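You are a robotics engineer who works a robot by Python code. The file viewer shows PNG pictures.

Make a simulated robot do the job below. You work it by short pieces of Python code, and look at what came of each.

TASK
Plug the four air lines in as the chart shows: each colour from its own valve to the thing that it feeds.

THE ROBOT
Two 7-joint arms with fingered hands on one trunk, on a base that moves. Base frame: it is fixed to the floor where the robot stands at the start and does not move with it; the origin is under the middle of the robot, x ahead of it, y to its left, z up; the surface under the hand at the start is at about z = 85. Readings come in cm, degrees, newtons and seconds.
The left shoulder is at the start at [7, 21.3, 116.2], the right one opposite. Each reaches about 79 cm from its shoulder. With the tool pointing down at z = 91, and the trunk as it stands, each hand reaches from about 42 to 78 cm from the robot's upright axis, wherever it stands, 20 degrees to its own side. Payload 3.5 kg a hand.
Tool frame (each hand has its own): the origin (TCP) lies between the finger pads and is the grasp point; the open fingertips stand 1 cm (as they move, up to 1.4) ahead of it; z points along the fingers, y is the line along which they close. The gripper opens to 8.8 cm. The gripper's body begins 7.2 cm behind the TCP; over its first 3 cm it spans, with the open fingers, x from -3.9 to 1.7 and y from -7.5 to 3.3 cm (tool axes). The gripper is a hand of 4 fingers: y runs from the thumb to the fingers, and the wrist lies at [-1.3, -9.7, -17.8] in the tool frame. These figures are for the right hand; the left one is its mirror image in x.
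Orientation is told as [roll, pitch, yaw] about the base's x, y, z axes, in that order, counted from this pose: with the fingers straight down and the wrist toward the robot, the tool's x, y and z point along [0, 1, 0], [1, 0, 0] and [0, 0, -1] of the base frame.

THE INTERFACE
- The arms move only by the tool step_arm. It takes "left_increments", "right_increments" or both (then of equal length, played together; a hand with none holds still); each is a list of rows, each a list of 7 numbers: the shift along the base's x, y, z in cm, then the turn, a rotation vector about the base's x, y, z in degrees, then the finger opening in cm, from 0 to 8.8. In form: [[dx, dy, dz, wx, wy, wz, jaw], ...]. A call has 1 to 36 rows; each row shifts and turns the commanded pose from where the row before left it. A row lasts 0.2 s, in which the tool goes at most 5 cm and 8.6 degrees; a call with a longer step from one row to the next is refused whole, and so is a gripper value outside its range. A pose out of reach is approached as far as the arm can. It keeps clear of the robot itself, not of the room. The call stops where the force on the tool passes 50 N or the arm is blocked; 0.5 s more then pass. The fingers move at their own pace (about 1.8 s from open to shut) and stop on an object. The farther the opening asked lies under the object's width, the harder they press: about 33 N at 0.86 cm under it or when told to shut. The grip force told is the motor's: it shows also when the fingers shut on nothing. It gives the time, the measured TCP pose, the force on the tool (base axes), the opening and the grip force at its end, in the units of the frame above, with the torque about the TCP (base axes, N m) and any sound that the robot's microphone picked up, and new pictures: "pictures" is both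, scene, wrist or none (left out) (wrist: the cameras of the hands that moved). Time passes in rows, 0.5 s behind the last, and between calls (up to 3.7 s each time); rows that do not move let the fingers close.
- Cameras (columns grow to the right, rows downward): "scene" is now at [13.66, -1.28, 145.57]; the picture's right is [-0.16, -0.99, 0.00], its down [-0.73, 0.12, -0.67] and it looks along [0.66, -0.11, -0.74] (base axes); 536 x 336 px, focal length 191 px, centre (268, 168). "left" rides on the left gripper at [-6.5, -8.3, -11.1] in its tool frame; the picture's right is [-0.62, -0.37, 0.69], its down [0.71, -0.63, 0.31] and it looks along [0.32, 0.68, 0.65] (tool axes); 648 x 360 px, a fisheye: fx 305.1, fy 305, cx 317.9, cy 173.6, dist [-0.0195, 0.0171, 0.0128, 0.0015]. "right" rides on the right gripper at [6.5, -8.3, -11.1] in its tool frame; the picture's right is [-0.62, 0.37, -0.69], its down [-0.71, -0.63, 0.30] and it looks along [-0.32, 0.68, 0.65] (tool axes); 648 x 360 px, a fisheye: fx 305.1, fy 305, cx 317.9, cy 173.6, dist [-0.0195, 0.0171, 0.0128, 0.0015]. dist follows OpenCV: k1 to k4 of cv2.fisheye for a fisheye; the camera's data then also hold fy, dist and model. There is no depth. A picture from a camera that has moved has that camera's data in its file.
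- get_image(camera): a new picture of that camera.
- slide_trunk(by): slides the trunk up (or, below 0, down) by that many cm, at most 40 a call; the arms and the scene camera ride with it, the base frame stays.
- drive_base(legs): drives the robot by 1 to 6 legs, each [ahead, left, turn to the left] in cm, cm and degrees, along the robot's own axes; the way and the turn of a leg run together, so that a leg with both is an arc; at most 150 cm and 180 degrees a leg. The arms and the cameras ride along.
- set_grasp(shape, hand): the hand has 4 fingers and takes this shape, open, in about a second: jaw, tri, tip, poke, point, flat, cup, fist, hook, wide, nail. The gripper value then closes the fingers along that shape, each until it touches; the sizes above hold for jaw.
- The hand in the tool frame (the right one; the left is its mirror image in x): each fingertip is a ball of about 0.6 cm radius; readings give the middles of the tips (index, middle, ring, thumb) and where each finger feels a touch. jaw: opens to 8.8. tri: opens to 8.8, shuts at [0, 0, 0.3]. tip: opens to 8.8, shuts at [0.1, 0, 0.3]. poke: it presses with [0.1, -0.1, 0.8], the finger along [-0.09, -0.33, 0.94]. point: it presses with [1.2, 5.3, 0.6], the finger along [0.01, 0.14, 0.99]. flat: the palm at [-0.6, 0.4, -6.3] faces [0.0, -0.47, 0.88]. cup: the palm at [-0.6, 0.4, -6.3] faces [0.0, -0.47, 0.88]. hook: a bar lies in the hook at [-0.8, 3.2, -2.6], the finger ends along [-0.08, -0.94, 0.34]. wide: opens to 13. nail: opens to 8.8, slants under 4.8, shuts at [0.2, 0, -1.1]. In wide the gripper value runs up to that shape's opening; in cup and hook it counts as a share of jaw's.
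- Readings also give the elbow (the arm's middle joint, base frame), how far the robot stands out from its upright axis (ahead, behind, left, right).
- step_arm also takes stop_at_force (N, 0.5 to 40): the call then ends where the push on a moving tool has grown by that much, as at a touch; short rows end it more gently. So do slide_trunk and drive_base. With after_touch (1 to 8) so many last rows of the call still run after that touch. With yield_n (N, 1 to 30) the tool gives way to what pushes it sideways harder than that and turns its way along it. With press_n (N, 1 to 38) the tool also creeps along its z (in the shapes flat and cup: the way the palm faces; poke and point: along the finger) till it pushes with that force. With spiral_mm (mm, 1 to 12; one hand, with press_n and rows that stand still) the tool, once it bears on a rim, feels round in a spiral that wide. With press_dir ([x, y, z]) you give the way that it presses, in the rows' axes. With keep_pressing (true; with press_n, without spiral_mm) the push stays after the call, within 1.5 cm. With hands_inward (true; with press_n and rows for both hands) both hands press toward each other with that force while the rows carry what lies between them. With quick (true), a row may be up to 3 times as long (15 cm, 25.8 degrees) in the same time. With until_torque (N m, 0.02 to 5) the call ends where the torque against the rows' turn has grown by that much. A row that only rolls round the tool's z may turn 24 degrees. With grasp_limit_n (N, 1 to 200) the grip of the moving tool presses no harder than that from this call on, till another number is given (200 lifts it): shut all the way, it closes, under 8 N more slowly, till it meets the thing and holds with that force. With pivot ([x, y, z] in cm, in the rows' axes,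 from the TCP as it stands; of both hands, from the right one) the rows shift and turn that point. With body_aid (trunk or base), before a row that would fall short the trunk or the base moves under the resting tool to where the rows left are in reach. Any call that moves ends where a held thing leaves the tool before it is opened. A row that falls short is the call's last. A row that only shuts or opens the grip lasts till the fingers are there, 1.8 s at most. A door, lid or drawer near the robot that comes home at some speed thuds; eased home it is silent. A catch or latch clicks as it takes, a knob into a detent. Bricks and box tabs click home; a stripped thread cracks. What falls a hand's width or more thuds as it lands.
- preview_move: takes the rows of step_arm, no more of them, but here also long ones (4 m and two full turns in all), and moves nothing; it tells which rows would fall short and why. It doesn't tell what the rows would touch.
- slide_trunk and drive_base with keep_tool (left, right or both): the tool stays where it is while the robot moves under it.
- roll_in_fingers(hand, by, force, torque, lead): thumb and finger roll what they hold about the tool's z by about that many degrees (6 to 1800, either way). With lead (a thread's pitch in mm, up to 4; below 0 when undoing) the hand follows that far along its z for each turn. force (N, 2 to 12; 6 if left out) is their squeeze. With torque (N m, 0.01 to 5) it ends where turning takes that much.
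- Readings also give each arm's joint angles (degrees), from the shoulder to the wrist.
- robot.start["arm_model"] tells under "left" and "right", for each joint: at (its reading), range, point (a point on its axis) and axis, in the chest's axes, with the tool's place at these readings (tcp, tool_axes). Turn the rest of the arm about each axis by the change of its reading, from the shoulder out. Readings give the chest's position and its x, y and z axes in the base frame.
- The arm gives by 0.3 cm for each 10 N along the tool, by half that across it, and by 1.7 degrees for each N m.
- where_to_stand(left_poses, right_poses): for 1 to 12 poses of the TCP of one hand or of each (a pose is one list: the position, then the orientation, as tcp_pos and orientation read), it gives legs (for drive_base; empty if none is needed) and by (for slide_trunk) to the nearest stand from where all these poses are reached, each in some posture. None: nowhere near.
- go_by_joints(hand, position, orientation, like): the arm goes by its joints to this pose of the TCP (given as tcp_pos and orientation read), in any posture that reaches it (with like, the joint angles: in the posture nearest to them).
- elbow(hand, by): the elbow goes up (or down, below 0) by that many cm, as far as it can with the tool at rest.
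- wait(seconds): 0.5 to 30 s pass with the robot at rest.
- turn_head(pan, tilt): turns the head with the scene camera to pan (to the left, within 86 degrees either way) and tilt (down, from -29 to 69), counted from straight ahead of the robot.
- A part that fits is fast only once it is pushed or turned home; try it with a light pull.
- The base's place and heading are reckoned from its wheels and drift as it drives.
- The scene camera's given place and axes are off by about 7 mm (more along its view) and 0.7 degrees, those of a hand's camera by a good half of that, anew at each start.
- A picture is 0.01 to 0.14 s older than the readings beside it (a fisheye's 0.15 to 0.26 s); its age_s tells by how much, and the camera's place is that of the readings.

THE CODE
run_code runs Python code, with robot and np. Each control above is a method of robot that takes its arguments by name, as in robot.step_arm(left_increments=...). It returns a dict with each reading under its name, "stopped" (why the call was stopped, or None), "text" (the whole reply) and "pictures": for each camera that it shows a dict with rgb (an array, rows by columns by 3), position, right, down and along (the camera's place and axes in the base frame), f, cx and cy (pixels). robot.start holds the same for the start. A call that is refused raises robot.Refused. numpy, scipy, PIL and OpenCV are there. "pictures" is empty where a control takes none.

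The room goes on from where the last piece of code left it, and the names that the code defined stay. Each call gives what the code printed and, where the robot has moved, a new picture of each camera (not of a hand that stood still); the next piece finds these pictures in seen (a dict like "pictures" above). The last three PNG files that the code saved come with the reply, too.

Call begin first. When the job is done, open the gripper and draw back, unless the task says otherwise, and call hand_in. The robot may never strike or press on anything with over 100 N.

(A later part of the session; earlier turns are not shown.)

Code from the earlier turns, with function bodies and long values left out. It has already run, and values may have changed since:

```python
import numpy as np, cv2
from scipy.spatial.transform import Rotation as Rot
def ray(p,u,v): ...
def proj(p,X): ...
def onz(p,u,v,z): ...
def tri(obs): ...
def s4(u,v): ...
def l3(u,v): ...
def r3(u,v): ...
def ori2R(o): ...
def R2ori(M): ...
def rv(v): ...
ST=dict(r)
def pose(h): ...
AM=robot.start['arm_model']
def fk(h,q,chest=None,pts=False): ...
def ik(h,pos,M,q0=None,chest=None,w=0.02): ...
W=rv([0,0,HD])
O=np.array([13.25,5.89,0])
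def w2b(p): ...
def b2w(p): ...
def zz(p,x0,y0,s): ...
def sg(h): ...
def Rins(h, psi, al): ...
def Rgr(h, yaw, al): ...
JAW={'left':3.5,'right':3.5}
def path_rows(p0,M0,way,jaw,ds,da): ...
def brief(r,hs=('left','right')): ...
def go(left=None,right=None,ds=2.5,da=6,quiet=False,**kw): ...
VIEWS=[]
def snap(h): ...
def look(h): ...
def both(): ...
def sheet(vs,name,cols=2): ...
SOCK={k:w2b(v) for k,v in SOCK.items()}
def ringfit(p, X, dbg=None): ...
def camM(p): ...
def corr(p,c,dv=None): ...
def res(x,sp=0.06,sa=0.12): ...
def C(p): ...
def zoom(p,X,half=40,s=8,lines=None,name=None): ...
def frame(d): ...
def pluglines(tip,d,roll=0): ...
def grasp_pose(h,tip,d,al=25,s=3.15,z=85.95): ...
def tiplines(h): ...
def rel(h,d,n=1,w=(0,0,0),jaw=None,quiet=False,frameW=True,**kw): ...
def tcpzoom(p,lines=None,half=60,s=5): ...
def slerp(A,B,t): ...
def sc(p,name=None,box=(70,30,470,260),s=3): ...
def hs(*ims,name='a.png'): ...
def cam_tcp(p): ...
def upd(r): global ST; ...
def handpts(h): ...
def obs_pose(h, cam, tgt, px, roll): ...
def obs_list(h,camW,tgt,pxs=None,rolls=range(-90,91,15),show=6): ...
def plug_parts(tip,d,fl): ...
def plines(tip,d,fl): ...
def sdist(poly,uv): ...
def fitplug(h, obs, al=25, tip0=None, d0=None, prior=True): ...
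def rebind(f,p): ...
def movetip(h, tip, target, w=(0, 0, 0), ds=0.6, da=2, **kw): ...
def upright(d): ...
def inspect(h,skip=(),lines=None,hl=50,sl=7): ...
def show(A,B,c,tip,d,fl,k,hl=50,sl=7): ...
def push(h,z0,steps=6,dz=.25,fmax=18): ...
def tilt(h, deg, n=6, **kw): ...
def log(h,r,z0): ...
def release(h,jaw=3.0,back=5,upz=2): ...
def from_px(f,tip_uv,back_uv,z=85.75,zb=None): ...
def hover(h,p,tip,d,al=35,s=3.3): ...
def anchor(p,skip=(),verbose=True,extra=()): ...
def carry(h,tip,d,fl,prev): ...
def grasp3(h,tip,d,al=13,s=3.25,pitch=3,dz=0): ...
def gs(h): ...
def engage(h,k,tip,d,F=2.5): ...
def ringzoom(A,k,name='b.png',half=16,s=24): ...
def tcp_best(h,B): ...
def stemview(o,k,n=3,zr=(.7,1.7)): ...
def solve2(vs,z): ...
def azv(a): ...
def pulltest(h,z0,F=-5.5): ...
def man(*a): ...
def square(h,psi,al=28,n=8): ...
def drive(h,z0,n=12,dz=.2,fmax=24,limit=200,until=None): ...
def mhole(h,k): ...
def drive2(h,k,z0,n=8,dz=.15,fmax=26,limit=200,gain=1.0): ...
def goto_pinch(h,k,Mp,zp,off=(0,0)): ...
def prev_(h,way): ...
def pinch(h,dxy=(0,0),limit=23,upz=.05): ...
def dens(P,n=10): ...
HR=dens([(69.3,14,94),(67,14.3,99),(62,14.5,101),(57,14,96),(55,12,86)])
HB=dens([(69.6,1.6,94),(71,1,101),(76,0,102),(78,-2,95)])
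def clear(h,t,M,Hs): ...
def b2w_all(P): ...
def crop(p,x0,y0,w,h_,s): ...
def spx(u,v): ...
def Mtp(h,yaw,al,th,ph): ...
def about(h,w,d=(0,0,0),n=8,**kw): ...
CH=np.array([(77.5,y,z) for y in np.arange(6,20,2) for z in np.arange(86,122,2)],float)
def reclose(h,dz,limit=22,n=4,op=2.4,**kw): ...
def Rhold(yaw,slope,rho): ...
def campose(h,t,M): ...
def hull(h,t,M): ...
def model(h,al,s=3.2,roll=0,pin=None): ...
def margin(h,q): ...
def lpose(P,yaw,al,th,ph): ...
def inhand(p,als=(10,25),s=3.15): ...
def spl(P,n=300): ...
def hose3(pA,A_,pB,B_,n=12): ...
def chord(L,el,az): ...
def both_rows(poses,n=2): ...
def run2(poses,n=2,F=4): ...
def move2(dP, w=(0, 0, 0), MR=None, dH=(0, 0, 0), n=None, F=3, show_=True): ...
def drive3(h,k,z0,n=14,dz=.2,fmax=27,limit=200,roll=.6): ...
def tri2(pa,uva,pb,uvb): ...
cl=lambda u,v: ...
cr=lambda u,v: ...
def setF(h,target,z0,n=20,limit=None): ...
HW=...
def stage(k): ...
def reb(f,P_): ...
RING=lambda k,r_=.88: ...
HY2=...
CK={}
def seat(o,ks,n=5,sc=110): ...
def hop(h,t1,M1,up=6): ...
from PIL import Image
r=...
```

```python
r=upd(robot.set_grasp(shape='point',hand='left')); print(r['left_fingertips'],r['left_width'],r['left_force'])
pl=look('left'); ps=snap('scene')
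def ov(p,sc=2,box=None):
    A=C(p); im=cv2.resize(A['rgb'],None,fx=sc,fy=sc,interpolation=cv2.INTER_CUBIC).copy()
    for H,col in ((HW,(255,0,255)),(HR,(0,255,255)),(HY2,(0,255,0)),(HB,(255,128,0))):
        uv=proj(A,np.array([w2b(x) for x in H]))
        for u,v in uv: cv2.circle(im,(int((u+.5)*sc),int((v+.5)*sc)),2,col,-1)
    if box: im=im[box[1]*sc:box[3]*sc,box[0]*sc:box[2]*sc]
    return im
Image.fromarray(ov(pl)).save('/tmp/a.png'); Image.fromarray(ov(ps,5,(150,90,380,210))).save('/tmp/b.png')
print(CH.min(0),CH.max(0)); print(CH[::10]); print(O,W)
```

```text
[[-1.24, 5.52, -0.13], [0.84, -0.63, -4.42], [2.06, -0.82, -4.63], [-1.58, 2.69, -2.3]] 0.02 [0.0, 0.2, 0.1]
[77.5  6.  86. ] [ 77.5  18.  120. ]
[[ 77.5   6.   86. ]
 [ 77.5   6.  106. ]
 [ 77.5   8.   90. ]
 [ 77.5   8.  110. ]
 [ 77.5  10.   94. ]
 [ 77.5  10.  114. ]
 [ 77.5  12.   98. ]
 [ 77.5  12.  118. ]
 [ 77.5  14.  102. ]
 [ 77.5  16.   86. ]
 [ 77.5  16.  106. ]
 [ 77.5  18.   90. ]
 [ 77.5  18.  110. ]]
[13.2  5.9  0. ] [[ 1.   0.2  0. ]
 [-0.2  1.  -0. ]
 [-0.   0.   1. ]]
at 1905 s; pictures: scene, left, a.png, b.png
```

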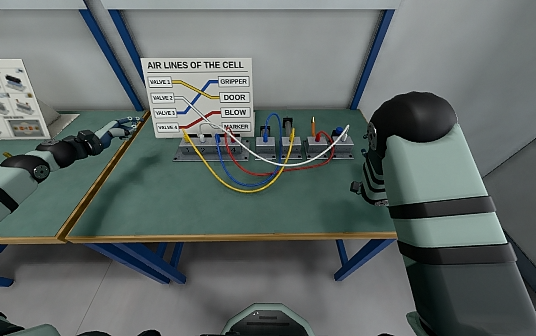

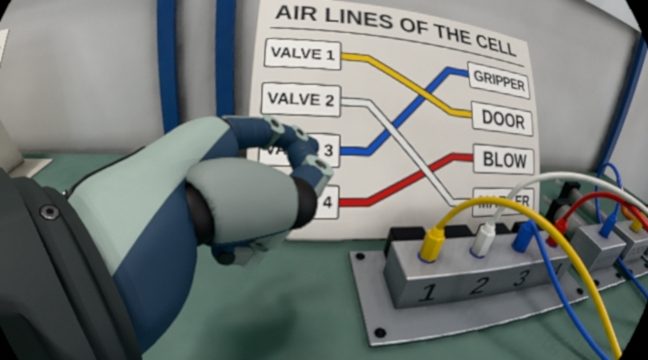

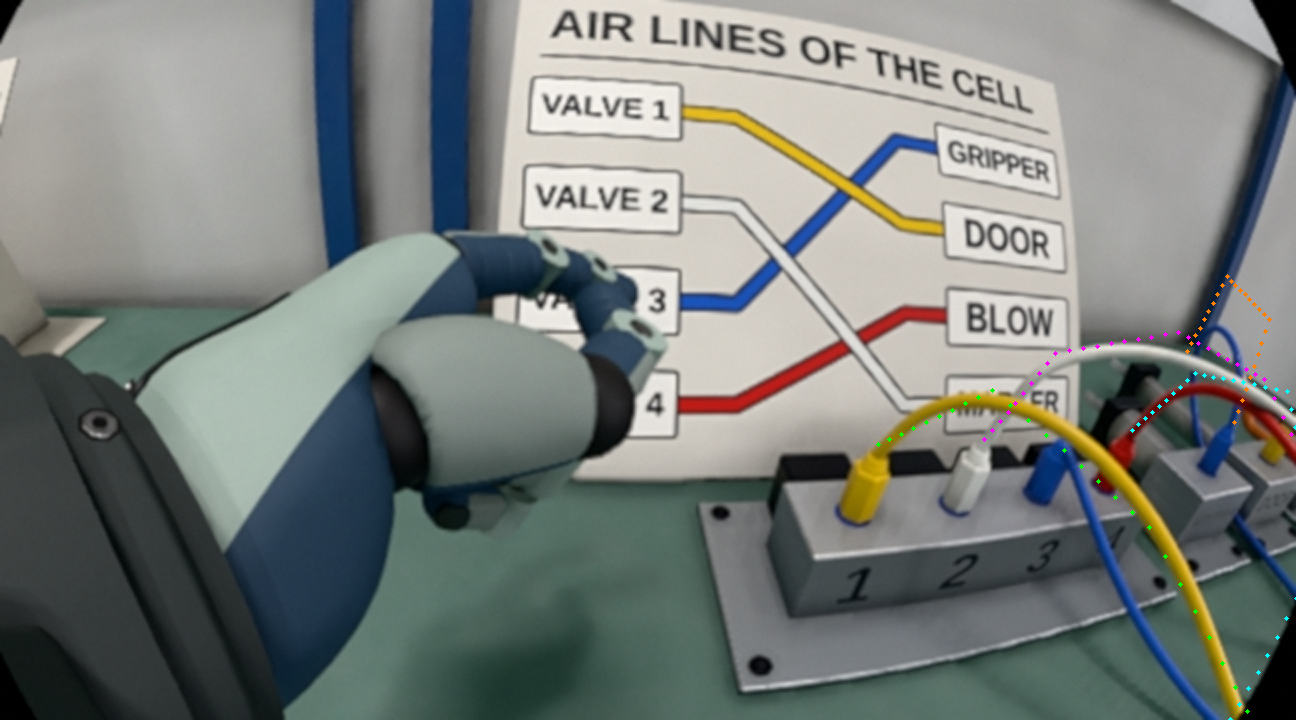

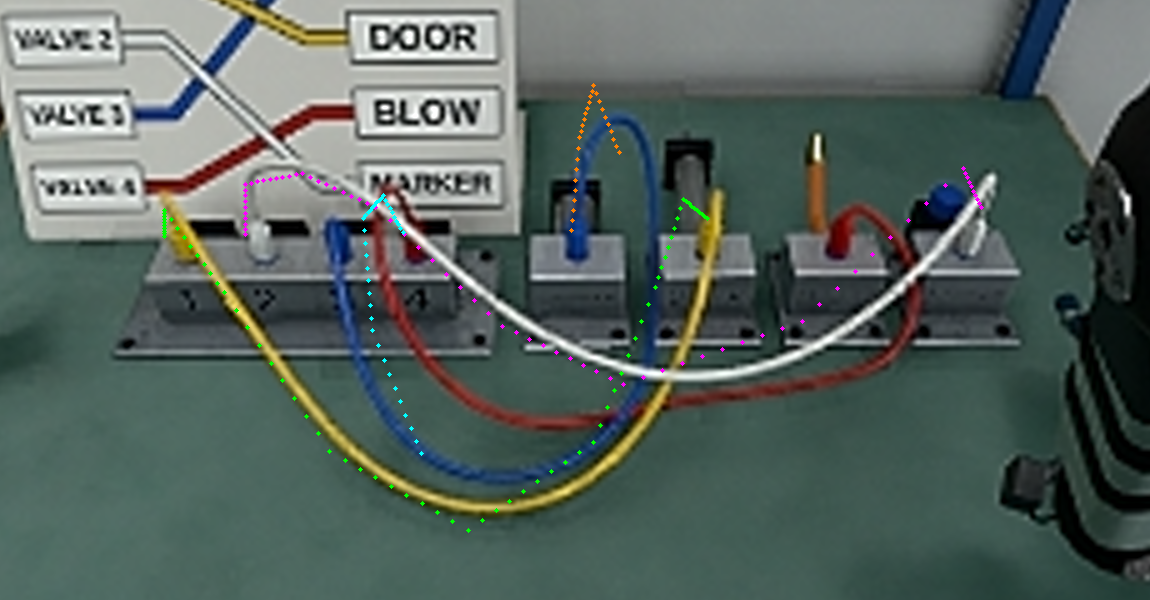

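```python
VA=[C(pl),C(ps)]
JAW['left']=0.0
t1=w2b([56,33,109]); M1=Rins('left',50,50)
t0,M0=pose('left'); way=[(t0+W@[-2,0,6],slerp(M0,M1,.3)),(t1,M1)]
print([clear('left',t,M,[HW,HR,HY2]) for t,M in way]); s_=prev_('left',way); print(s_)
if s_.startswith('every'):
    go(left=way,ds=1.5,da=4,stop_at_force=3)
    p2=look('left'); VA.append(C(p2)); Image.fromarray(ov(p2)).save('/tmp/a.png')
for i,p in enumerate(VIEWS[-24:]): print(len(VIEWS)-24+i,p.get('hand'),b2w(p['position']))
```

```text
[[19.4, 26.3, 14.3], [17.3, 20.2, 14.0]]
every row is in reach
  left W [ 56.2  33.2 108.8] ori [-39.9, 0.4, 30.2] F [0.1, -0.6, 0.0] M [-0.01, -0.01, -0.01] w 8.06 g 0.0
734 right [53.7 22.2 98.7]
735 right [53.7 22.2 98.7]
736 right [53.6 22.2 98.7]
737 right [53.6 22.2 98.7]
738 right [53.6 22.2 98.7]
739 left [ 50.2  43.6 108.4]
740 right [42.2 17.  97.4]
741 right [42.2 17.  97.4]
742 right [42.2 17.  97.4]
743 right [42.2 17.  97.4]
744 right [42.2 17.  97.4]
745 right [43.1 -4.8 97.7]
746 right [43.1 -4.8 97.7]
747 right [43.1 -4.8 97.7]
748 right [43.1 -4.8 97.7]
749 right [43.1 -4.8 97.7]
750 right [ 45.2 -23.3  97. ]
751 right [ 45.2 -23.3  97. ]
752 right [ 45.2 -23.3  97. ]
753 right [ 45.2 -23.3  97. ]
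754 right [ 45.2 -23.3  97. ]
755 left [ 50.2  43.5 108.4]
756 None [ 13.8   0.1 138.6]
757 left [ 48.5  29.5 121.6]
at 1913 s; pictures: scene, left, a.png
```

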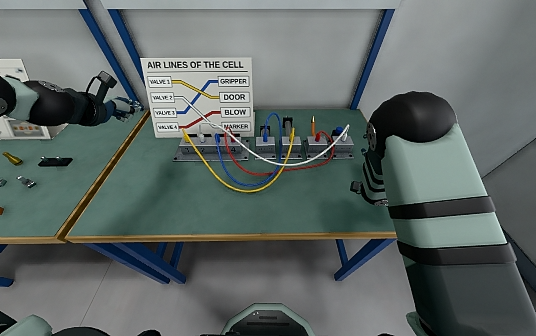

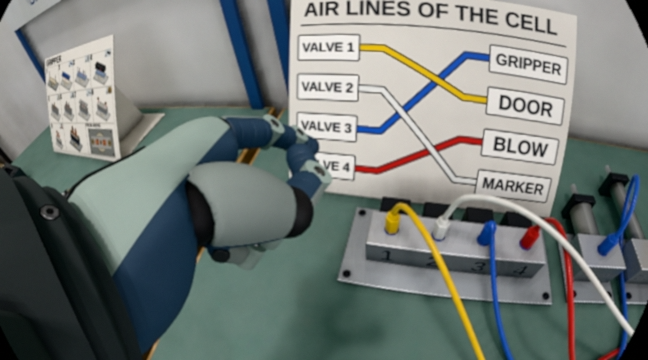

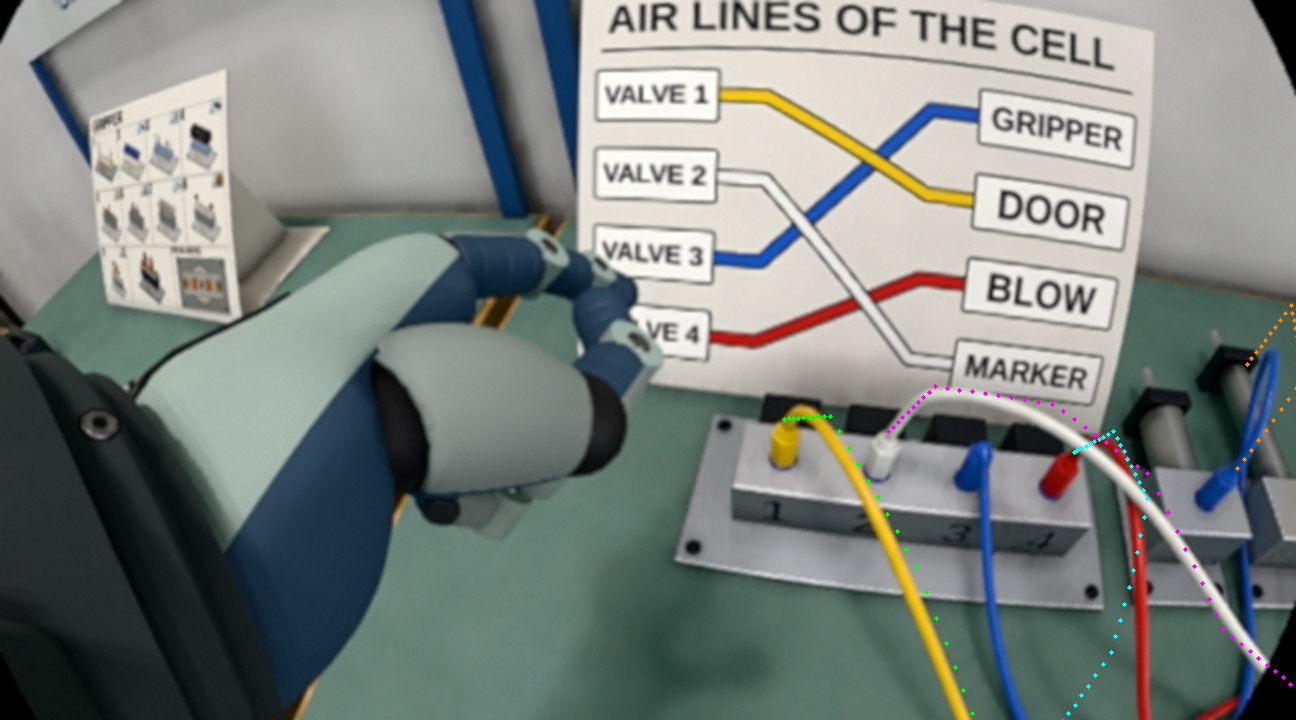

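```python
from scipy.interpolate import CubicSpline
from scipy.optimize import least_squares
pr=C(VIEWS[744]); 
Image.fromarray(ov(pr)).save('/tmp/a.png')
pr2=C(VIEWS[738]); Image.fromarray(ov(pr2)).save('/tmp/b.png')
```

```text
at 1913 s; pictures: a.png, b.png
```

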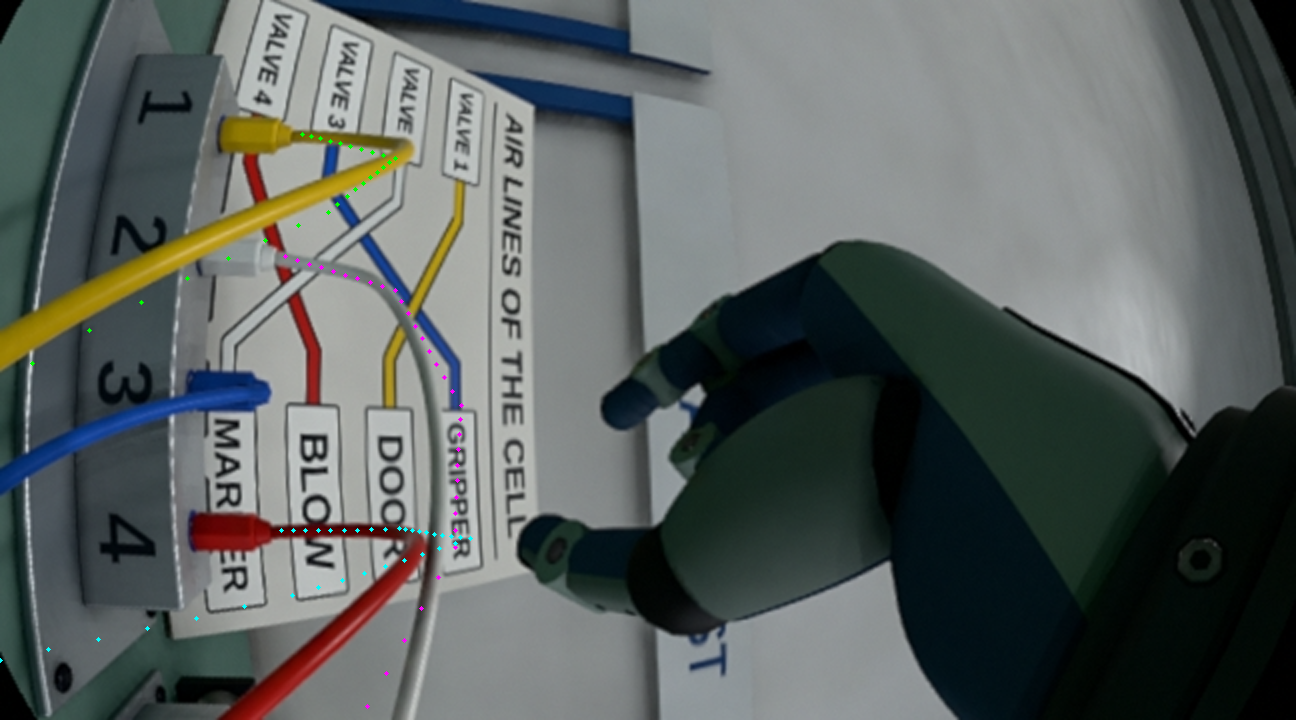

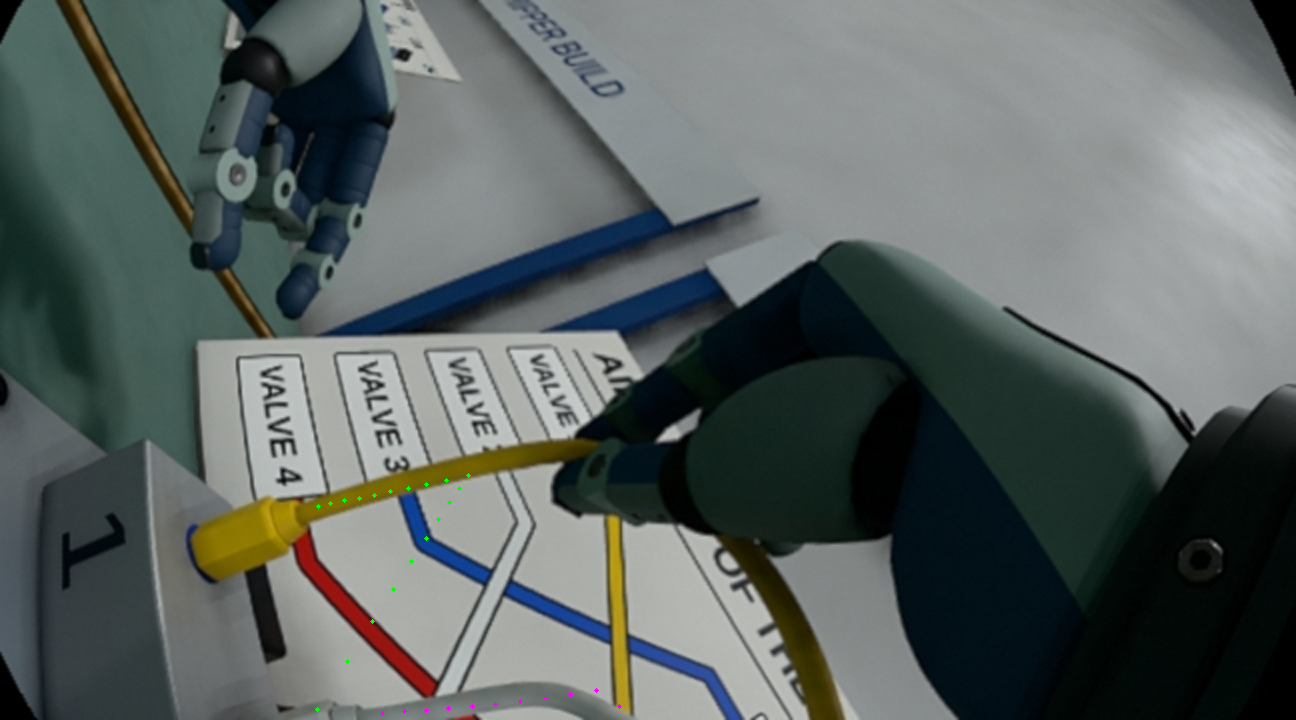

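```python
L1,SC,L2=VA[0],VA[1],VA[2]
def px2(P): return np.array(P,float)/2-.25
def px5(P): return (np.array(P,float)+.5)/5-.5+[150,90]
OBS={'y':[(L1,px2([(880,450),(900,425),(940,405),(985,400),(1030,410),(1080,440),(1125,490),(1165,550),(1200,620),(1235,710)])),
 (L2,px2([(790,420),(802,411),(825,425),(850,470),(880,525),(910,590),(940,660),(962,715)])),
 (pr,px2([(300,136),(350,140),(405,149),(370,170),(300,200),(200,243),(100,293),(5,348)])),
 (SC,px5([(166,200),(200,255),(240,315),(290,385),(350,450),(420,495),(490,510)]))],
'w':[(L1,px2([(985,445),(1005,410),(1025,385),(1060,362),(1120,350),(1180,358),(1240,385),(1290,415)])),
 (L2,px2([(890,432),(910,405),(935,393),(980,397),(1030,413),(1080,442),(1130,485),(1180,545),(1225,610),(1262,662)])),
 (pr,px2([(285,260),(340,270),(378,283),(410,325),(432,385),(439,460),(436,540),(425,620),(403,712)])),
 (SC,px5([(252,205),(256,180),(290,172),(340,188),(390,215),(450,268),(520,322),(600,362)]))],
'r':[(L1,px2([(1132,432),(1160,405),(1200,390),(1240,397),(1280,430)])),
 (L2,px2([(1080,452),(1110,442),(1128,470),(1137,530),(1141,620),(1143,715)])),
 (pr,px2([(280,531),(350,531),(415,536),(405,570),(350,622),(290,672),(240,712)])),
 (SC,px5([(410,225),(392,192),(379,215),(383,280),(415,350),(480,408),(560,425)]))],
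'b':[(L1,px2([(1068,450),(1080,490),(1100,545),(1130,605),(1170,665),(1210,712)])),
 (L2,px2([(985,450),(986,500),(988,560),(995,620),(1008,680),(1018,715)])),
 (pr,px2([(262,393),(200,402),(130,418),(60,447),(5,477)])),
 (SC,px5([(335,228),(341,280),(355,340),(385,415),(440,465),(510,478)]))]}
INIT={'y':[(68.8,31.4,93.5),(67.5,30.5,97),(64,28,98.5),(59,24,96),(53,19,91),(48,12,87),(47,3,86)],
'w':[(69,25.5,93.5),(68.5,24.6,97.5),(67,21.5,100),(65,16.5,100.5),(62,11,98.5),(59,4,95),(56,-4,92)],
'r':[(69.3,14,93.5),(68,14,97.5),(64,13.5,99.5),(60,12,97),(57,10,92),(55,6,88),(55,0,86)],
'b':[(69.1,19.7,93.8),(66.5,19.3,93.3),(63,18.5,91.5),(59,17,89),(55,14,87),(52,9,86),(51,3,86)]}
def curve(Q,n=150): 
    Q=np.array(Q).reshape(-1,3); return CubicSpline(np.arange(len(Q)),Q,bc_type='natural')(np.linspace(0,len(Q)-1,n))
def segd(P,uv):
    a=uv[:-1];d=uv[1:]-a; t=np.clip(((P[:,None]-a)*d).sum(2)/((d*d).sum(1)+1e-9),0,1); return np.linalg.norm(P[:,None]-a-t[...,None]*d,axis=2).min(1)
HF={}
for c in OBS:
    q0=np.array(INIT[c],float)
    def f(q):
        X=O+curve(q)@W.T
        return np.r_[np.concatenate([segd(P,proj(A,X))*(1 if A is not SC else 1.5) for A,P in OBS[c]]),((q.reshape(-1,3)-q0)*np.array([3]+[.3]*6)[:,None]).ravel()]
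    s=least_squares(f,q0.ravel()); HF[c]=curve(s.x,90); n=sum(len(P) for A,P in OBS[c])
    print(c,'rms',np.sqrt(np.mean(s.fun[:n]**2)).round(2)); print(s.x.reshape(-1,3))
```

```text
y rms 1.63
[[68.8 31.3 93.5]
 [67.3 30.3 97. ]
 [62.8 27.5 98.7]
 [57.2 22.5 94.9]
 [53.6 18.4 90.4]
 [52.2 12.3 85.5]
 [48.2  3.  87.6]]
w rms 1.41
[[ 69.   25.4  93.5]
 [ 68.8  24.8  96.9]
 [ 67.7  23.1  99.3]
 [ 65.1  17.3 100.5]
 [ 60.1   9.6  98.2]
 [ 60.3   5.1  93.9]
 [ 59.7  -2.9  87.7]]
r rms 0.73
[[69.4 13.9 93.5]
 [67.3 14.  99.1]
 [67.8 13.5 97.3]
 [62.2 14.2 99.5]
 [55.4 10.1 92.5]
 [56.7  5.5 88.8]
 [55.3 -0.3 86.3]]
b rms 0.91
[[69.4 19.2 94. ]
 [68.7 19.6 93.3]
 [63.2 18.  89.6]
 [58.  16.1 87.8]
 [58.  14.9 86.3]
 [53.9 13.  87.4]
 [51.8  2.1 86.6]]
at 1913 s; pictures: none, as the robot has not moved
```

```python
HF={}
for c in OBS:
    q0=curve(np.array(INIT[c],float),9)
    def f(z):
        q=z[:-2].reshape(-1,3); X=O+curve(q,200)@W.T; dl=np.linalg.norm(np.diff(q,axis=0),axis=1); d0=np.linalg.norm(np.diff(q0,axis=0),axis=1)
        return np.r_[np.concatenate([segd(P+(z[-2:] if A is SC else 0),proj(A,X)) for A,P in OBS[c]]),((q-q0)*np.array([3]+[.1]*8)[:,None]).ravel(),(dl-d0)*1.5,.6*np.diff(q,3,axis=0).ravel(),z[-2:]*.7]
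    s=least_squares(f,np.r_[q0.ravel(),0,0],max_nfev=300); HF[c]=curve(s.x[:-2],90); n=sum(len(P) for A,P in OBS[c])
    print(c,'rms',np.sqrt(np.mean(s.fun[:n]**2)).round(2),s.x[-2:]); print(s.x[:-2].reshape(-1,3).tolist().__class__ and np.round(s.x[:-2].reshape(-1,3),1).tolist())
def ov2(p,sc=2,extra=None):
    A=C(p); im=cv2.resize(A['rgb'],None,fx=sc,fy=sc,interpolation=cv2.INTER_CUBIC).copy()
    for c,col in (('w',(255,0,255)),('r',(0,255,255)),('y',(0,255,0)),('b',(255,128,0))):
        for u,v in proj(A,O+HF[c]@W.T): cv2.circle(im,(int((u+.5)*sc),int((v+.5)*sc)),1,col,-1)
    return im
Image.fromarray(np.hstack([ov2(L2)[300:,700:],ov2(L1)[300:,700:]])).save('/tmp/a.png')
```

```text
y rms 0.39 [-1.4  2.4]
[[68.8, 31.2, 93.5], [67.9, 30.7, 96.1], [65.8, 29.3, 98.2], [62.6, 27.5, 98.8], [59.0, 24.3, 96.7], [55.1, 20.5, 92.8], [51.8, 16.0, 88.4], [50.5, 10.4, 84.9], [51.3, 3.8, 82.6]]
w rms 0.42 [-1.6  1.9]
[[69.0, 25.4, 93.5], [68.7, 24.9, 96.8], [67.9, 23.5, 99.0], [66.6, 20.4, 100.3], [64.6, 16.8, 100.4], [61.9, 12.8, 99.6], [58.8, 8.4, 97.5], [56.5, 3.1, 94.7], [55.5, -3.1, 91.9]]
r rms 0.58 [-0.9  1.9]
[[69.3, 13.9, 93.5], [68.0, 14.1, 96.8], [65.6, 14.2, 99.0], [62.4, 14.3, 99.5], [58.9, 13.5, 98.0], [56.2, 11.8, 95.0], [54.9, 9.2, 91.5], [55.1, 5.9, 88.5], [56.7, 2.0, 86.0]]
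b rms 0.51 [-1.6  1.3]
[[69.2, 19.7, 93.8], [67.7, 19.3, 92.5], [65.6, 18.8, 91.1], [62.7, 18.0, 89.6], [59.4, 16.7, 88.3], [56.1, 14.7, 87.1], [53.5, 11.6, 86.3], [52.1, 7.5, 86.3], [51.9, 2.8, 87.0]]
at 1913 s; pictures: a.png
```

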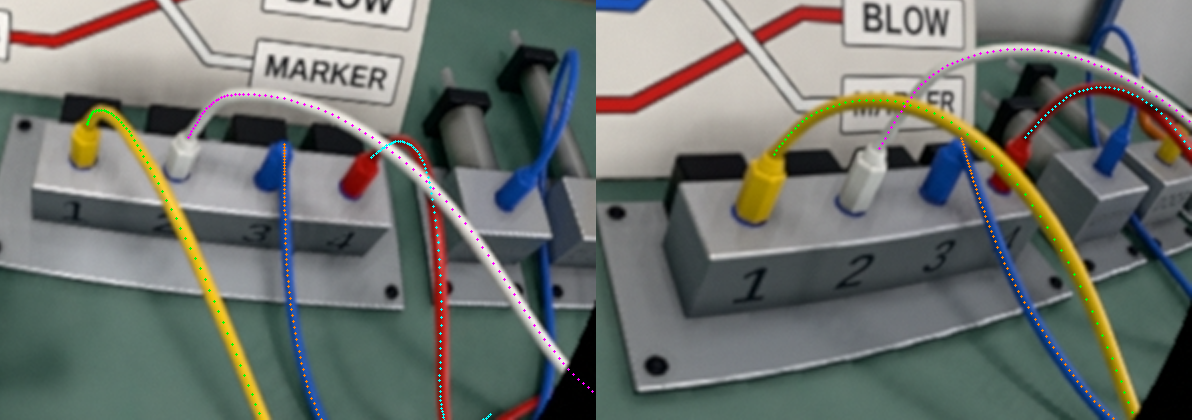

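```python
def chain(P,n=3):
    P=np.array(P,float); return np.vstack([P[i]+(P[i+1]-P[i])*k/n for i in range(len(P)-1) for k in range(n)]+[P[-1]])
BODY=np.vstack([chain([(-.9,2.4,-8.5,1.1),(-.9,2.6,-3.9,.9),(-.9,.5,-2.8,.75),(-.84,-.63,-4.42,.6)]),
 chain([(-2.8,2.2,-8.8,1.1),(-2.6,2.4,-4.1,.9),(-2.3,.3,-3,.75),(-2.06,-.82,-4.63,.6)]),
 [(x,y,-9,1.5) for x in (-2.4,.2) for y in (-6,-4,-2,0,1.8)],[(x,y,-12,1.7) for x in (-2.6,.2) for y in (-8,-6,-4,-2,0)],
 [(-1.3,-9.7,-17.8,4),(-1.3,-7.5,-14,3.2),(6.5,-8.3,-11.5,2.3),(4,-9,-14,1.5)]])
POINT=np.vstack([chain([(1.24,5.52,-.13,.62),(1.24,5.3,-1.9,.75),(1.2,4.7,-4.2,.85),(1.0,2.4,-8.6,1.15)]),
 chain([(1.58,2.69,-2.3,.65),(1.4,.7,-2.3,.9),(.8,-2.2,-3.9,1.2),(.2,-3,-6.3,1.9),(0,-4.5,-9,2.2)]),BODY])
def mod(h,S): return S*[sg(h),1,1,1]
print(sg('left'),sg('right'))
t,M=pose('left'); S=mod('left',POINT); A=L2; im=cv2.resize(A['rgb'],None,fx=2,fy=2).copy()
for s in S[:-4]:
    X=t+M@s[:3]; u,v=proj(A,X); cv2.circle(im,(int(2*u),int(2*v)),int(2*305*s[3]/np.linalg.norm(X-A['position'])),(255,255,0),1)
Image.fromarray(im).save('/tmp/a.png')
PL=np.vstack([[list(b2w(SOCK[k])+[0,0,z]) for z in (.5,1.5,2.5,3)] for k in ('v1','v2','v4')])
def clr2(h,t,M,S,skip=3,full=False):
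    S=mod(h,S); P=(t+S[:,:3]@M.T-O)@W; r_=S[:,3]; o={}
    for c in 'wyr': o[c]=(np.linalg.norm(P[:,None]-HF[c][None],axis=2).min(1)-r_-.3).min()
    o['b']=(np.linalg.norm(P[skip:,None]-HF['b'][None,8:],axis=2).min(1)-r_[skip:]-.3).min()
    o['pl']=(np.linalg.norm(P[:,None]-PL[None],axis=2).min(1)-r_-.85).min()
    o['ch']=(77-P[:,0]-r_).min(); o['bench']=(P[:,2]-r_-85).min()
    d=np.maximum(np.abs(P-[70.5,22.6,87.5])-[4,12.5,2.5],0); o['blk']=(np.linalg.norm(d,axis=1)-r_).min()
    return {k:round(float(v),1) for k,v in o.items()} if full else min(o.values())
TOP=w2b([69.15,19.72,94.5])
rng=np.random.default_rng(0); RS=Rot.random(30000,random_state=1).as_matrix(); BEST={}
for h in ('left','right'):
    res=[]
    for M in RS:
        zW=W.T@M[:,2]
        if zW[2]>.1 or zW[0]<-.2: continue
        t=TOP-M@mod(h,POINT)[0,:3]; c=clr2(h,t,M,POINT)
        if c>.3: res.append((c,M,t))
    res.sort(key=lambda x:-x[0]); BEST[h]=res; print(h,len(res))
    for c,M,t in res[:14]:
        q,e=ik(h,t,M); print(round(c,1),'z',W.T@M[:,2],'y',W.T@M[:,1],'ikerr',round(e,1),q.round(0))
```

```text
-1 1
left 133
1.4 z [ 0.4  0.6 -0.6] y [-0.5 -0.5 -0.8] ikerr 7.7 [102. -12.   4.  10.  66. -73. 172.]
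1.4 z [ 0.5  0.7 -0.6] y [-0.5 -0.3 -0.8] ikerr 7.7 [101. -14.  -4.  10.  62. -76. 172.]
1.3 z [ 0.4  0.7 -0.6] y [-0.4 -0.4 -0.8] ikerr 7.6 [ 97.  -2. 147.   2.  60.  75. 114.]
1.2 z [ 0.3  0.8 -0.6] y [-0.3 -0.5 -0.8] ikerr 4.8 [ 102.  -10.  -18.   11.    0.  -85. -110.]
1.2 z [ 0.4  0.7 -0.6] y [-0.4 -0.4 -0.8] ikerr 8.3 [ 96.  -5. 147.   2.  47.  81. 103.]
1.1 z [ 0.5 -0.2 -0.8] y [0.8 0.5 0.4] ikerr 0.0 [113.  32.  54. 101.  45.  47.   6.]
1.1 z [ 0.6 -0.  -0.8] y [0.7 0.5 0.5] ikerr 0.0 [116.  18.  44.  98.  55.  52.  25.]
1.1 z [ 0.6 -0.1 -0.8] y [0.7 0.5 0.5] ikerr 0.0 [102.  33.  65. 100.  48.  63.   2.]
1.1 z [ 0.6  0.5 -0.6] y [-0.7 -0.1 -0.7] ikerr 5.8 [ 85.  -9. 147.  20. -22. 103.  13.]
1.0 z [ 0.4  0.7 -0.6] y [-0.5 -0.3 -0.8] ikerr 6.2 [ 85.  -7. 147.  23. -27. 104.  30.]
1.0 z [ 0.5  0.6 -0.6] y [-0.5 -0.3 -0.8] ikerr 6.3 [101. -15.  -3.  10.  60. -74. 172.]
1.0 z [ 0.3  0.4 -0.8] y [-0.4 -0.7 -0.5] ikerr 4.9 [ 103.    1.    5.   11.    0.  -85. -123.]
1.0 z [ 0.4  0.7 -0.6] y [-0.3 -0.6 -0.8] ikerr 2.3 [ 104.   -6.   -9.   11.   -0.  -81. -114.]
0.9 z [ 0.4  0.5 -0.7] y [-0.5 -0.5 -0.7] ikerr 7.2 [103.  -9.  10.  10.  63. -74. 172.]
right 139
1.3 z [-0.1 -0.5 -0.8] y [ 0.2  0.8 -0.5] ikerr 13.5 [107. -23.  14.  18. -11. -72. -42.]
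1.3 z [-0.1 -0.4 -0.9] y [ 0.3  0.8 -0.5] ikerr 11.3 [107. -23.  15.  18.  -9. -68. -38.]
1.1 z [-0.1 -0.4 -0.9] y [ 0.3  0.9 -0.4] ikerr 11.1 [106. -23.  17.  18.  -7. -68. -41.]
1.1 z [ 0.7  0.6 -0.3] y [ 0.4 -0.7 -0.6] ikerr 3.2 [ 75. -23. 117.  45.  20.  67.  14.]
1.1 z [ 0.6  0.4 -0.7] y [-0.8  0.6 -0.3] ikerr 41.5 [116. -23.  16. 117.  84. 115. -11.]
1.1 z [ 0.7  0.6 -0.3] y [ 0.4 -0.7 -0.5] ikerr 2.7 [ 75. -23. 118.  45.  22.  66.   7.]
1.0 z [ 0.1 -0.3 -0.9] y [-0.1  0.9 -0.3] ikerr 11.7 [104. -23.  22.  15.  -3. -68. -71.]
1.0 z [ 0.4  0.1 -0.9] y [-0.5  0.9 -0.1] ikerr 41.0 [115. -23.  13. 116.  84. 115.  19.]
1.0 z [-0.  -0.4 -0.9] y [ 0.1  0.9 -0.4] ikerr 10.9 [107. -23.  17.  18.  -7. -66. -51.]
1.0 z [-0.2 -0.7 -0.7] y [ 0.2  0.7 -0.7] ikerr 17.5 [107. -23.   6.  15. -22. -79. -31.]
1.0 z [ 0.7 -0.5 -0.5] y [0.7 0.5 0.4] ikerr 0.6 [  78.  -23.   83.   44.   -3.   73. -135.]
0.9 z [ 0.7  0.6 -0.3] y [ 0.5 -0.8 -0.4] ikerr 2.6 [ 74. -23. 112.  45.  16.  67.   2.]
0.9 z [-0.1 -0.6 -0.8] y [ 0.1  0.8 -0.6] ikerr 15.1 [108. -23.  11.  18. -15. -73. -45.]
0.9 z [ 0.5  0.2 -0.8] y [-0.5  0.9 -0.1] ikerr 38.5 [114. -23.  12. 113.  84. 115.  17.]
at 1913 s; pictures: a.png
```

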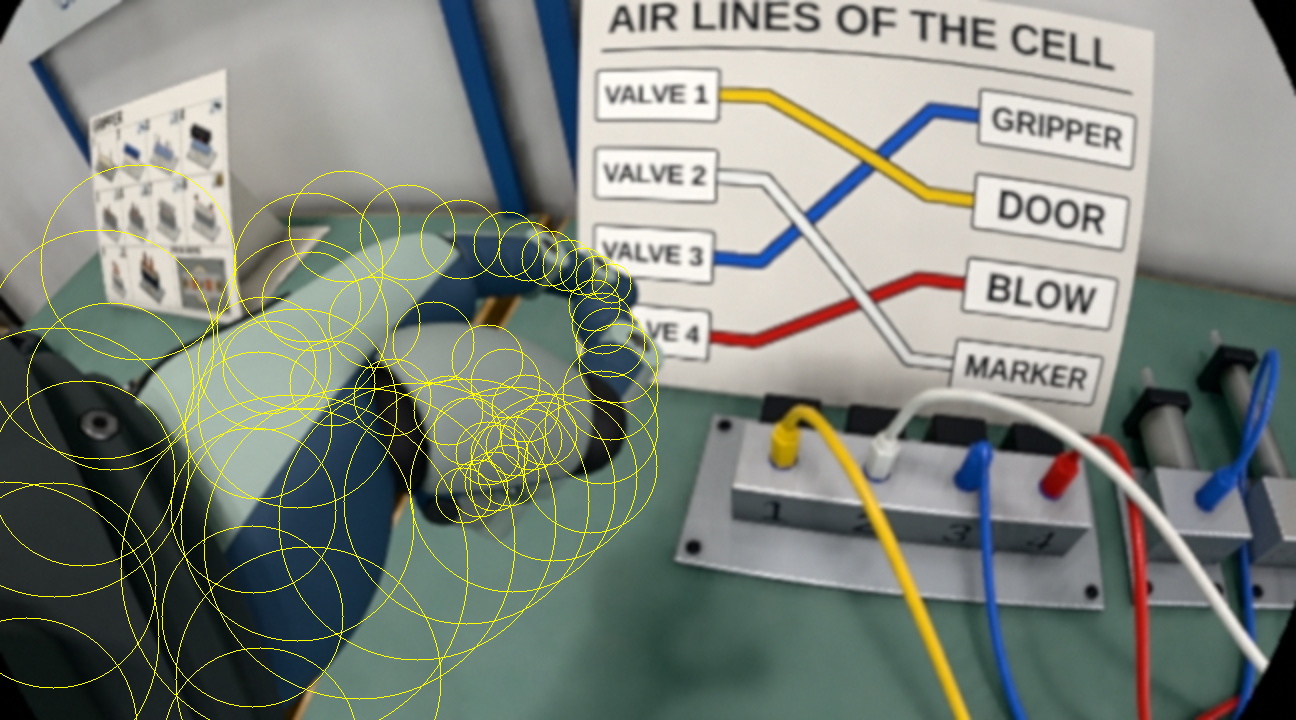

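```python
from scipy.optimize import minimize
h='left'; TIP=mod(h,POINT)[0,:3]
cands=[(c,M,t) for c,M,t in BEST['left'] if (W.T@M[:,1])[2]>0][:8]
def score(z,M0,ret=False):
    M=Rot.from_rotvec(z[:3],degrees=True).as_matrix()@M0; t=TOP-M@TIP
    az,el=np.radians(z[3:5]); d=W@np.array([-np.cos(az)*np.cos(el),np.sin(az)*np.cos(el),np.sin(el)])
    cs=[clr2(h,t+[0,0,-.3],M,POINT)]+[clr2(h,t+[0,0,.5]+d*s,M,POINT) for s in (0,1.5,3,4.5,6,8,10,13,16)]
    if ret: return M,t,d,cs
    return -min(cs)
SOL=[]
for c,M0,t in cands:
    s=minimize(score,[0,0,0,10,40],args=(M0,),method='Nelder-Mead',options=dict(initial_simplex=np.array([0,0,0,10,40])+np.vstack([np.zeros(5),np.eye(5)*8]),maxfev=500))
    M,t,d,cs=score(s.x,M0,True); q,e=ik(h,t,M); SOL.append((-s.fun,M,t,d))
    print(round(-s.fun,2),'z',(W.T@M[:,2]).round(2).tolist(),'y',(W.T@M[:,1]).round(2).tolist(),'d',(W.T@d).round(2).tolist(),'ik',round(e,1),q.round(0),clr2(h,t,M,POINT,full=True))
print(AM['left']['range'])
```

```text
1.15 z [0.62, -0.08, -0.78] y [0.69, 0.52, 0.5] d [-0.84, 0.1, 0.54] ik 0.0 [111.  25.  52.  99.  53.  57.  18.] {'w': 1.6, 'y': 1.3, 'r': 1.2, 'b': 1.9, 'pl': 4.1, 'ch': 7.2, 'bench': 7.1, 'blk': 3.4}
1.09 z [0.64, -0.08, -0.77] y [0.68, 0.53, 0.5] d [-0.76, 0.19, 0.62] ik 0.0 [102.  32.  65.  99.  53.  64.   6.] {'w': 1.7, 'y': 1.3, 'r': 1.2, 'b': 1.8, 'pl': 4.0, 'ch': 7.2, 'bench': 6.9, 'blk': 3.4}
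1.12 z [0.62, -0.12, -0.78] y [0.69, 0.55, 0.47] d [-0.83, 0.08, 0.55] ik 0.0 [112.  25.  51.  99.  52.  55.  21.] {'w': 1.6, 'y': 1.3, 'r': 1.2, 'b': 1.9, 'pl': 4.1, 'ch': 7.2, 'bench': 7.1, 'blk': 3.6}
1.11 z [0.62, -0.05, -0.78] y [0.7, 0.5, 0.52] d [-0.82, 0.13, 0.56] ik 0.0 [111.  24.  51.  99.  55.  57.  19.] {'w': 1.6, 'y': 1.3, 'r': 1.2, 'b': 1.8, 'pl': 4.1, 'ch': 7.2, 'bench': 7.1, 'blk': 3.4}
1.15 z [0.62, -0.1, -0.78] y [0.69, 0.53, 0.48] d [-0.86, -0.06, 0.51] ik 0.0 [111.  25.  52.  99.  52.  56.  18.] {'w': 1.6, 'y': 1.3, 'r': 1.2, 'b': 1.9, 'pl': 4.1, 'ch': 7.2, 'bench': 7.1, 'blk': 3.5}
1.07 z [0.64, -0.1, -0.76] y [0.68, 0.55, 0.49] d [-0.73, 0.21, 0.65] ik 0.0 [102.  32.  66.  99.  52.  64.   6.] {'w': 1.7, 'y': 1.2, 'r': 1.2, 'b': 1.8, 'pl': 4.0, 'ch': 7.2, 'bench': 6.9, 'blk': 3.4}
0.79 z [0.55, 0.47, -0.69] y [0.82, -0.16, 0.55] d [-0.75, 0.22, 0.63] ik 0.0 [101.  36.  67. 101.  45.  70. -57.] {'w': 1.1, 'y': 1.0, 'r': 0.9, 'b': 1.5, 'pl': 4.2, 'ch': 7.2, 'bench': 4.9, 'blk': 3.2}
1.15 z [0.62, -0.09, -0.78] y [0.69, 0.52, 0.49] d [-0.87, 0.02, 0.5] ik 0.0 [111.  25.  52.  99.  53.  57.  18.] {'w': 1.6, 'y': 1.3, 'r': 1.2, 'b': 1.9, 'pl': 4.1, 'ch': 7.2, 'bench': 7.1, 'blk': 3.5}
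[[-66.0, 170.0], [-23.0, 147.0], [-147.0, 147.0], [2.0, 144.0], [-84.0, 84.0], [-115.0, 115.0], [-172.0, 172.0]]
at 1913 s; pictures: none, as the robot has not moved
```

```python
_,MP,tP,dP=SOL[0]
def cam_of(h,t,M):
    s=sg(h); A=dict(pr); t0,M0=pr['tcp']; R_=M@M0.T
    A['position']=t+R_@(pr['position']-t0)
    for k in ('right','down','along'): A[k]=R_@pr[k]
    return A
LH=np.vstack([hull('left',tP+dP*s,MP) for s in (0,8,16)])
ALLH=[HW,HR,HY2,HB,HF['w'],HF['r'],CH]
out=[]
for psi in (20,35,50,65):
  for al in (10,25,40):
    M=Rins('right',psi,al)
    for x in (58,62,66,70):
      for y in (-12,-6,0):
        for z in (104,107):
            t=w2b([x,y,z]); A=cam_of('right',t,M); u,v=proj(A,TOP); D=b2w(TOP)-b2w(A['position'])
            if not(40<u<260 and 30<v<300): continue
            c=min(clear('right',t,M,ALLH))
            if c<4: continue
            out.append((np.linalg.norm(D)+15*abs(D[0])/np.linalg.norm(D)+15*abs(D[2])/np.linalg.norm(D),psi,al,x,y,z,c,int(u),int(v),D.round(0).tolist()))
out.sort()
for o in out[:12]:
    q,e=ik('right',w2b(o[3:6]),Rins('right',o[1],o[2])); print(o[1:],round(e,1),q.round(0))
t0,M0=pose('left'); wayL=[(tP+[0,0,.5]+dP*16+[0,0,4],slerp(M0,MP,.9)),(tP+[0,0,.5]+dP*16,MP)]
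print(b2w(wayL[0][0]),prev_('left',wayL+[(tP,MP)]))
print([round(clr2('left',t0+(wayL[0][0]-t0)*k,slerp(M0,wayL[0][1],k),POINT),1) for k in (0,.25,.5,.75,1)])
```

```text
(65, 40, 66, 0, 104, 4.3, 96, 268, [12.0, 20.0, -21.0]) 0.0 [124.  18.  57.  87.  32.  13.  25.]
(50, 40, 62, 0, 104, 5.3, 82, 279, [16.0, 18.0, -21.0]) 0.0 [128.  12.  61.  96.  54.  23.  52.]
(65, 40, 66, -6, 104, 4.0, 55, 263, [12.0, 26.0, -21.0]) 0.0 [129.  24.  47.  91.  24.  10.  24.]
(65, 40, 66, 0, 107, 6.8, 112, 283, [12.0, 20.0, -24.0]) 0.0 [125.  19.  62.  85.  37.  10.  24.]
(65, 40, 62, 0, 104, 4.9, 109, 234, [16.0, 20.0, -21.0]) 0.0 [124.  23.  63.  98.  39.  19.  28.]
(35, 40, 58, 0, 104, 6.9, 62, 295, [19.0, 16.0, -21.0]) 0.0 [139.  -5.  54. 101.  65.  13.  84.]
(50, 40, 62, 0, 107, 8.1, 99, 294, [16.0, 18.0, -24.0]) 0.0 [132.  12.  62.  95.  54.  19.  51.]
(65, 40, 66, -6, 107, 7.0, 71, 278, [12.0, 26.0, -24.0]) 0.0 [127.  27.  57.  89.  32.   8.  20.]
(50, 40, 58, 0, 104, 6.7, 89, 245, [20.0, 18.0, -21.0]) 0.0 [134.  11.  59. 107.  56.  24.  62.]
(65, 40, 62, -6, 104, 4.8, 70, 233, [16.0, 26.0, -21.0]) 0.0 [128.  32.  56. 102.  33.  17.  23.]
(65, 40, 62, 0, 107, 7.6, 123, 251, [16.0, 20.0, -24.0]) 0.0 [131.  20.  58.  96.  37.  14.  32.]
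(65, 25, 62, 0, 107, 6.2, 165, 289, [17.0, 23.0, -22.0]) 0.0 [122.  30.  62. 103.  25.  28.  28.]
[ 51.6  19.4 104.3] every row is in reach
[np.float64(12.8), np.float64(10.9), np.float64(9.9), np.float64(9.8), np.float64(10.6)]
at 1913 s; pictures: scene
```

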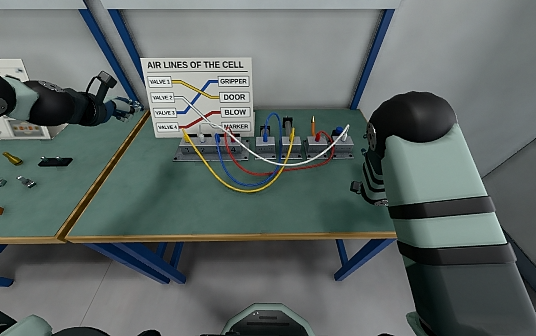

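```python
tO,MO=w2b([66,-1,108]),Rins('right',65,40)
t0,M0=pose('right'); wayR=[(t0+W@[-4,0,12],M0),(tO+W@[-6,0,4],slerp(M0,MO,.9)),(tO,MO)]
for a_,b_ in zip([(t0,M0)]+wayR[:-1],wayR): print([min(clear('right',a_[0]+(b_[0]-a_[0])*k,slerp(a_[1],b_[1],k),ALLH)) for k in (.3,.6,1)],end=' ')
s_=prev_('right',wayR); print(s_)
if s_.startswith('every'):
    r=go(right=wayR,ds=1.5,da=4,stop_at_force=3)
    if not r['stopped']:
        r=go(left=wayL,ds=1.5,da=4,stop_at_force=3); print(ST['left_fingertips'],ST['left_joint angles'],b2w(ST['left_elbow']))
def show2(sc=2):
    upd(robot.wait(seconds=.5)); a=snap('left'); b=snap('right'); ims=[]
    tip=pose('left')[0]+pose('left')[1]@np.array(ST['left_fingertips'][0])
    for p,nm in ((a,'a'),(b,'b')):
        im=ov2(p,sc); A=C(p)
        for X,col in ((TOP-[0,0,.65],(255,255,0)),(tip,(255,0,0))):
            u,v=proj(A,X); cv2.drawMarker(im,(int((u+.5)*sc),int((v+.5)*sc)),col,cv2.MARKER_CROSS,7,1)
        Image.fromarray(im).save(f'/tmp/{nm}.png')
    print('tip W',b2w(tip),'F',np.array(ST['left_mean force'])@W if 'left_mean force' in ST else None); return a,b
_=show2()
```

```text
[9.3, 11.1, 14.4] [12.5, 14.9, 13.5] [11.7, 10.1, 7.9] right hand would fall short: row 4, 5, 6, 7, 8, 9, 10, 11, 12, 13, 14, 15, 16, 17, 18 (row 4: the arm would meet the robot's body; short by 1.6 cm and 0.0 degrees; another posture of the arm reaches the last pose; with body_aid the robot looks for a place from which the rows are in reach)
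tip W [ 60.8  35.8 109.5] F [-0.1 -0.   0. ]
at 1914 s; pictures: scene, a.png, b.png
```

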